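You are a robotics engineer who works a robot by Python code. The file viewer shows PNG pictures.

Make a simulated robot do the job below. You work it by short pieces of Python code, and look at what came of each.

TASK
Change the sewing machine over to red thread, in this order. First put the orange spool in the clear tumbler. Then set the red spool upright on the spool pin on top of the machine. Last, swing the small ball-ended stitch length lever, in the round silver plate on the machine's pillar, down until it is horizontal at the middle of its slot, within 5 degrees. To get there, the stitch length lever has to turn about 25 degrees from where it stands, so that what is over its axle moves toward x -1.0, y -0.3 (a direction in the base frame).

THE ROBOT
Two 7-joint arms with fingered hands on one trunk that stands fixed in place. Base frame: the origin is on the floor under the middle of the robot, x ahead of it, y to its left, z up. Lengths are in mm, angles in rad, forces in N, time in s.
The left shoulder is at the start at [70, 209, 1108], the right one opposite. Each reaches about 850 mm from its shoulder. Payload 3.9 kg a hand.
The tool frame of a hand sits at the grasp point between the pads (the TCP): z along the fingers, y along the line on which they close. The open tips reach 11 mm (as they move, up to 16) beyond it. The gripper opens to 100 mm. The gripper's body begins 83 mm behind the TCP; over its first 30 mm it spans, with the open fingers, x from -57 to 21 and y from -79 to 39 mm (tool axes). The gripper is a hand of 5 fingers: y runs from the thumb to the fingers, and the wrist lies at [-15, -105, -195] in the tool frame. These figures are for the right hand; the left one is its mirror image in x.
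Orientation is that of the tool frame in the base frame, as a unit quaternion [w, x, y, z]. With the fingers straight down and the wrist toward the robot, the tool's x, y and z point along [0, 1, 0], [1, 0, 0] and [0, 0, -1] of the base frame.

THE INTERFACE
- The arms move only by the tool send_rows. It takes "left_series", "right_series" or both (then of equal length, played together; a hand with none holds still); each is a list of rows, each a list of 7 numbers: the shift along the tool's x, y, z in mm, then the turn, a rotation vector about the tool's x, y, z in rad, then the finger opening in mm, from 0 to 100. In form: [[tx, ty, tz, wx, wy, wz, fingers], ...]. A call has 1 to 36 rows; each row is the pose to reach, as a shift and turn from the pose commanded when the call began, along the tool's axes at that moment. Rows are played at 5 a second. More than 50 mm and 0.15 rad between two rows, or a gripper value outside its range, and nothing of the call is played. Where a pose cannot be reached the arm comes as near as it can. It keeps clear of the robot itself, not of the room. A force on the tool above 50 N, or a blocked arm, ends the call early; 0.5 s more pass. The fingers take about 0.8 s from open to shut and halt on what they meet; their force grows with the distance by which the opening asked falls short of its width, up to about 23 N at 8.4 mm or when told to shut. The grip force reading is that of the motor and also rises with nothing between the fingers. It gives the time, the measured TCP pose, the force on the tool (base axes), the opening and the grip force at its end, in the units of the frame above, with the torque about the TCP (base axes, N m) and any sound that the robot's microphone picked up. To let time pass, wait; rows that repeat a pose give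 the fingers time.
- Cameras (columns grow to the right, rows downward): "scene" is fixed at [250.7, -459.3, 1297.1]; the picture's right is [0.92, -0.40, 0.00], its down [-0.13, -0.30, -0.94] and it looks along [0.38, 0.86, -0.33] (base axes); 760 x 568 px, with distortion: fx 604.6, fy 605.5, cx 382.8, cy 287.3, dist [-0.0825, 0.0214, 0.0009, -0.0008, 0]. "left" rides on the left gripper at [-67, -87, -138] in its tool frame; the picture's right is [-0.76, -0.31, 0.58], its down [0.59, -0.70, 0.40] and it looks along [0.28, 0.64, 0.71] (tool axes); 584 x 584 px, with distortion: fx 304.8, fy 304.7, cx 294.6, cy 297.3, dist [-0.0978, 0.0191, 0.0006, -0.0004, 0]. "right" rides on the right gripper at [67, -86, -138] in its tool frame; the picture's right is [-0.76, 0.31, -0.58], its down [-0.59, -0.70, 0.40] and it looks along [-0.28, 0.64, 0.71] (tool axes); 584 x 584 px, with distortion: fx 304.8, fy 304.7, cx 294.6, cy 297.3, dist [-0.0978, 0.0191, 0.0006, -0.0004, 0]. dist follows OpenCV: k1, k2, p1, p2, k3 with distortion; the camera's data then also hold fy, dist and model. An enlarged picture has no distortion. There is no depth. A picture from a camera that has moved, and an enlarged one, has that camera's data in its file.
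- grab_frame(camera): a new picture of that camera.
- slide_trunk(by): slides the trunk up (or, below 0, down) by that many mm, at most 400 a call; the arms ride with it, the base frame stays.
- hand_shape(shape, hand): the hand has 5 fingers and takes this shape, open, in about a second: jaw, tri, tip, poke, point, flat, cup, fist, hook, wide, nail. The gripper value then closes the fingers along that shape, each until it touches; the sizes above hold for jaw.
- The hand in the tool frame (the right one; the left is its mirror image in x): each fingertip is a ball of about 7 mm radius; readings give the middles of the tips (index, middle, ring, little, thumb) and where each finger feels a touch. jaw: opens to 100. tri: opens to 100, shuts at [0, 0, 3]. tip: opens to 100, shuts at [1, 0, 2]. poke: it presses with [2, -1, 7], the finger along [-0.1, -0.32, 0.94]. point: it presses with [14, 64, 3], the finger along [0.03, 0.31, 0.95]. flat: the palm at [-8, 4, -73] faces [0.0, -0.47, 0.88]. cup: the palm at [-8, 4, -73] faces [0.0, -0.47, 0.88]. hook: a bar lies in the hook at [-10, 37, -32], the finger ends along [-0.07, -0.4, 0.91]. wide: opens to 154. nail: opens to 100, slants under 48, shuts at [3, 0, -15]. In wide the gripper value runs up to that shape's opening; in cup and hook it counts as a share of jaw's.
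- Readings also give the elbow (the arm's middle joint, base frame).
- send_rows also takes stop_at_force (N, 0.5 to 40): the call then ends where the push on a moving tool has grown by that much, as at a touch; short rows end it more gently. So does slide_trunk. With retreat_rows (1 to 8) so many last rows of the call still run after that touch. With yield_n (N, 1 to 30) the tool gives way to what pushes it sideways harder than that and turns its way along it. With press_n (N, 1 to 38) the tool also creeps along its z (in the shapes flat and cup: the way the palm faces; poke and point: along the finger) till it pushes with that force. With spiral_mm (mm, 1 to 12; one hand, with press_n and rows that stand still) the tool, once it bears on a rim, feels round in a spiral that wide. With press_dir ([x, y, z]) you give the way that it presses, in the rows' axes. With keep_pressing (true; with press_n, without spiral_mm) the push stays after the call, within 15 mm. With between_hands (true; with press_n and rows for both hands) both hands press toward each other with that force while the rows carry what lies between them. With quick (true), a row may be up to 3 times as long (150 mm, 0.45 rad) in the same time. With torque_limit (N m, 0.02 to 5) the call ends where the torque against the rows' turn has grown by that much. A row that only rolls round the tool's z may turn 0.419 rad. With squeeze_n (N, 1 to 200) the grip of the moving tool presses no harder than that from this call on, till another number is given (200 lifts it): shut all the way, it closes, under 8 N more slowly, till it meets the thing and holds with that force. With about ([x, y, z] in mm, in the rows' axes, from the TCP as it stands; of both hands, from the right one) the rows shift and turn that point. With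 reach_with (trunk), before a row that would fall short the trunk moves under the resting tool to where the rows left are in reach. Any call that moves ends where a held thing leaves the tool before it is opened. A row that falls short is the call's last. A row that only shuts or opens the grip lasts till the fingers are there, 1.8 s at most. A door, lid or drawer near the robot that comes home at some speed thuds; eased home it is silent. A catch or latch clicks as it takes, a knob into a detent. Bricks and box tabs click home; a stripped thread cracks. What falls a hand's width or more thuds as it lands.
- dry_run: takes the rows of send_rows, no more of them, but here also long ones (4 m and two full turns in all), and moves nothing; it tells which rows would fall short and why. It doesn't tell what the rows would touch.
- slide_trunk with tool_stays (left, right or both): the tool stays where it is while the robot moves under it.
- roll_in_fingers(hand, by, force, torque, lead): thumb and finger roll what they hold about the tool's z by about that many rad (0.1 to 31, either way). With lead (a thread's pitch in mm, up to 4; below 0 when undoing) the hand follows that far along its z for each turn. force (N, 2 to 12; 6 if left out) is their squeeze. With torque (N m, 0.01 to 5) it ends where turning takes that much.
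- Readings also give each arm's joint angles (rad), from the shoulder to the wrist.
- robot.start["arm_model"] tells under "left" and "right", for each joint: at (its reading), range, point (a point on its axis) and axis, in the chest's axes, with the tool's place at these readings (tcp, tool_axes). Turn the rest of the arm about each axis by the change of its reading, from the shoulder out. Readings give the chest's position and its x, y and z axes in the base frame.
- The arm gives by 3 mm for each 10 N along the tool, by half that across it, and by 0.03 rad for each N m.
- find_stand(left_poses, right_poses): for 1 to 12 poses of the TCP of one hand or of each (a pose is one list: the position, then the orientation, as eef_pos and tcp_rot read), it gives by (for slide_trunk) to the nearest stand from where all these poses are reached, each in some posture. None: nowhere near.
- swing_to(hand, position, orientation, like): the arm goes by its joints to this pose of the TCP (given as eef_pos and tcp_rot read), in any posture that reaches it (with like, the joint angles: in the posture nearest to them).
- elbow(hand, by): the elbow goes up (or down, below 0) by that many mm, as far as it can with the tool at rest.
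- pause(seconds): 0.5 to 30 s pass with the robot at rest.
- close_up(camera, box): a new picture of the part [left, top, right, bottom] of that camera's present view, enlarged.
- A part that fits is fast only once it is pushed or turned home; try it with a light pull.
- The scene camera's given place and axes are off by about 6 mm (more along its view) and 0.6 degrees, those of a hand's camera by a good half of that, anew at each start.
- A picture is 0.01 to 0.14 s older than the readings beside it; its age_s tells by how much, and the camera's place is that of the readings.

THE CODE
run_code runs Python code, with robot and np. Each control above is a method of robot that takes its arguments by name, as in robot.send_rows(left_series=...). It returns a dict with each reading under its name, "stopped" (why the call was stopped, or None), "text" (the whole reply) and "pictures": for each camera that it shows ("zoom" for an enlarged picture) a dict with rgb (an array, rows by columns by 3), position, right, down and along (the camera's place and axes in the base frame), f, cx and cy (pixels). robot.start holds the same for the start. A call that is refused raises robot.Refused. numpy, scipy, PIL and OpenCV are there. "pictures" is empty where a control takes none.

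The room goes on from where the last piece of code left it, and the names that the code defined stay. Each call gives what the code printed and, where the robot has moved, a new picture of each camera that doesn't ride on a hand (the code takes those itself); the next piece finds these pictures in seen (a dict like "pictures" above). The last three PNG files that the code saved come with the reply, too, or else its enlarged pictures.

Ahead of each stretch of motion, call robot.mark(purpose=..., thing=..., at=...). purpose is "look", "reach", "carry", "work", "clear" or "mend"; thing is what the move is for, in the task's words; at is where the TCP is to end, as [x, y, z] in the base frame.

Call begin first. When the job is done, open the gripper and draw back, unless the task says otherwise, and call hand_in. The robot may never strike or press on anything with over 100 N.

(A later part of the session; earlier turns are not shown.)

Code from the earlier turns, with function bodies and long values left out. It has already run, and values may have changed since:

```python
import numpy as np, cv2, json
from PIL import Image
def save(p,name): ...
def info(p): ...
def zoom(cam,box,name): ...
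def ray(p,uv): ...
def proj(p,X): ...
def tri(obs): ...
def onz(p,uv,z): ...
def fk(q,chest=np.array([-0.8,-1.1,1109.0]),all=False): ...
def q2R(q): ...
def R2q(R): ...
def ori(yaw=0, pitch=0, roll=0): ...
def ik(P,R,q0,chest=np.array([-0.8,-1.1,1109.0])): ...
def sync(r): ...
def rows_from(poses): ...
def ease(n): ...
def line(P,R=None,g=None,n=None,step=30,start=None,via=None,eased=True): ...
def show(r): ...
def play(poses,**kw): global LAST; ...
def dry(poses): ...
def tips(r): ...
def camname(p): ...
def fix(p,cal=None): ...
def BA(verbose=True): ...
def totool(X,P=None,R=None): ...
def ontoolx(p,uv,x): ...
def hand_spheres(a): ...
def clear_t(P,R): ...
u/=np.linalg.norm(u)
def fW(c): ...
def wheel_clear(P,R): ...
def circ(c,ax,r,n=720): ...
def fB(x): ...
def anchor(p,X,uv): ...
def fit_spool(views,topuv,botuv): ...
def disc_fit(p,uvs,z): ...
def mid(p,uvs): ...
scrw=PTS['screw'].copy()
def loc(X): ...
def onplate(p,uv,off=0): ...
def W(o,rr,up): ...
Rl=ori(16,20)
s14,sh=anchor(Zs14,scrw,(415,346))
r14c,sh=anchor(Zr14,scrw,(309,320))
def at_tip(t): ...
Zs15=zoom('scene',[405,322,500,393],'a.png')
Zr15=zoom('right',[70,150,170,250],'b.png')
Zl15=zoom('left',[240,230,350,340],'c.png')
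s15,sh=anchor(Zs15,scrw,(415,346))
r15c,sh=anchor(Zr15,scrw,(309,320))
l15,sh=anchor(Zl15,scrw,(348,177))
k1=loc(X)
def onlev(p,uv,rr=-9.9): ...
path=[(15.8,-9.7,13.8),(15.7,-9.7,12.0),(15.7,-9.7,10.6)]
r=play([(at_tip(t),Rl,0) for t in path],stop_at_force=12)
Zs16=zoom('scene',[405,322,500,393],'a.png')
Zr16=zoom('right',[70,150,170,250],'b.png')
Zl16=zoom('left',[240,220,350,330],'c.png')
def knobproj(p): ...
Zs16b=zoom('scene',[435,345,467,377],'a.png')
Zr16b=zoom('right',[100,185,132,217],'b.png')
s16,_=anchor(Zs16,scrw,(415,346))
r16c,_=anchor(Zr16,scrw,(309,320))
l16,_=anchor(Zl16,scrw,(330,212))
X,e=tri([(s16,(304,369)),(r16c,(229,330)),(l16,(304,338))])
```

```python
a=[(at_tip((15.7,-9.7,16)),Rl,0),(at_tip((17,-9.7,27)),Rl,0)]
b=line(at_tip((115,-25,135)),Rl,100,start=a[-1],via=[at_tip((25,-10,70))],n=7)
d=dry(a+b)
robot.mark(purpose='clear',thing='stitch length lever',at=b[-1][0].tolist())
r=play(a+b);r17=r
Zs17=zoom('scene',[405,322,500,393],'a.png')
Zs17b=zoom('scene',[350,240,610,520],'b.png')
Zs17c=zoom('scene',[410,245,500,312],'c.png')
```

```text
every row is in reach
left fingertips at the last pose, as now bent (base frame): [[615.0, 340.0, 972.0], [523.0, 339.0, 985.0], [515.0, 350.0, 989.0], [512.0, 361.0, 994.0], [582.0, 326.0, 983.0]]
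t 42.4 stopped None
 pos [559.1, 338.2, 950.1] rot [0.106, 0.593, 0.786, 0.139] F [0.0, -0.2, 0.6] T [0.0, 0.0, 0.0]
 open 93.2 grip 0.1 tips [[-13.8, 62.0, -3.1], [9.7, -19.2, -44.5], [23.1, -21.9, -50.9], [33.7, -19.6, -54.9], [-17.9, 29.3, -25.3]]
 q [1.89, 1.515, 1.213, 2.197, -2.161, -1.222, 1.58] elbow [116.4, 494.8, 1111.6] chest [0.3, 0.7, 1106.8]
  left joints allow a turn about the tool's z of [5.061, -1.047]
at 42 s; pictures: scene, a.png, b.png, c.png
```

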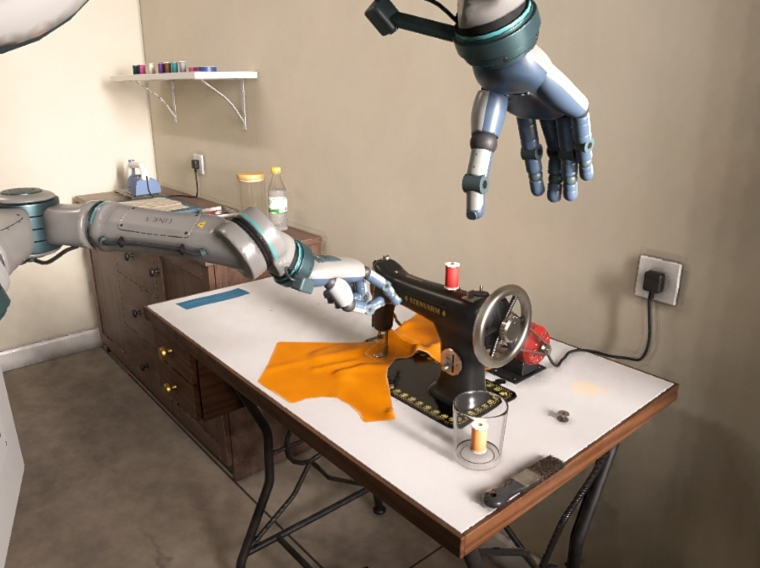

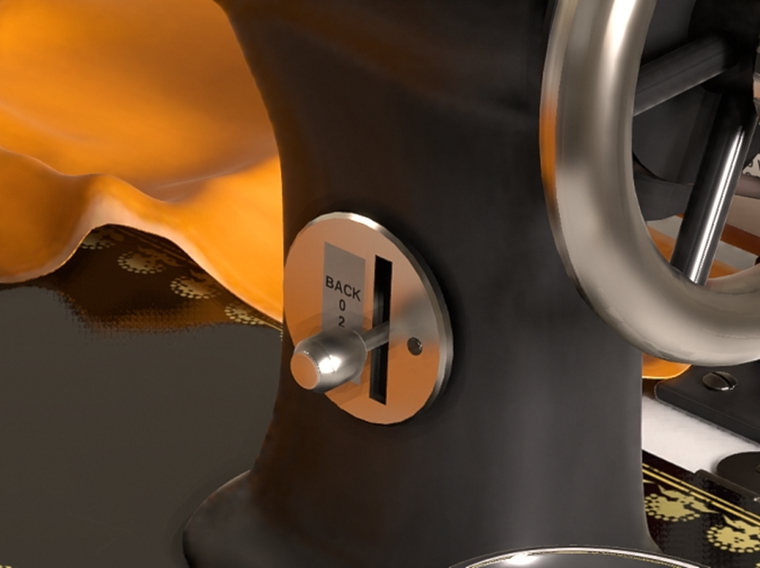

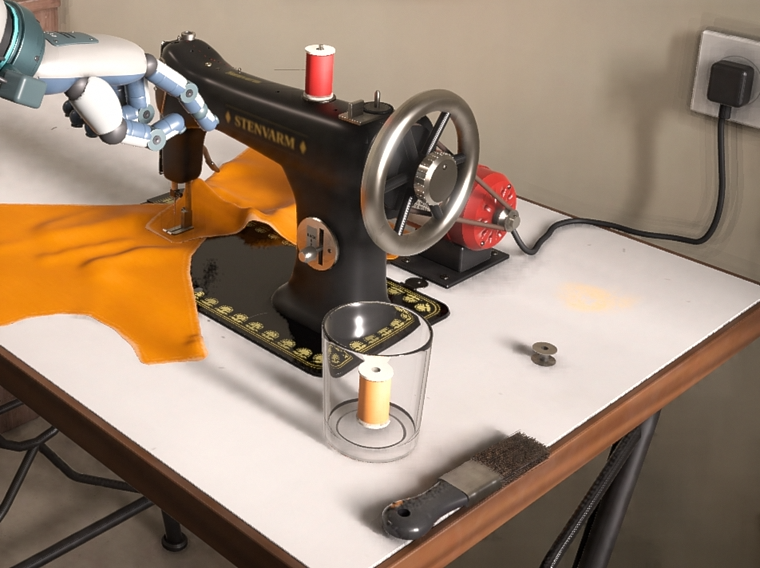

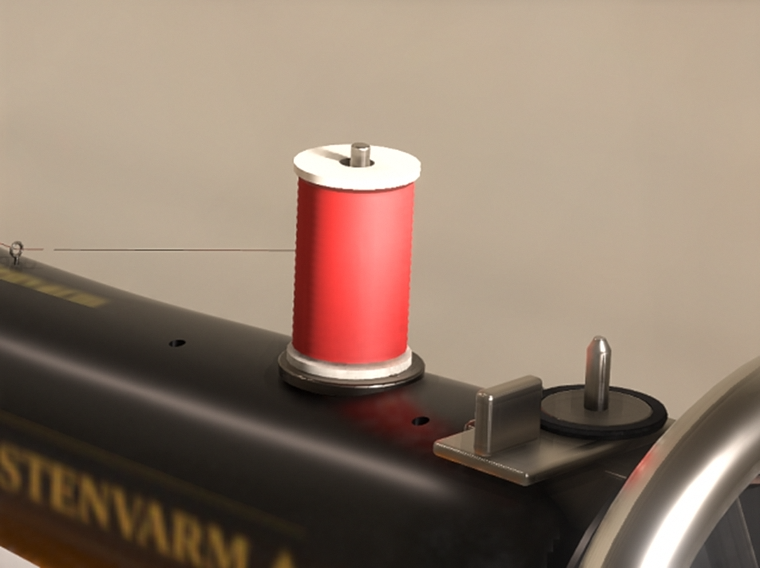

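Request:
hand_in()

```text
Handed in.
```

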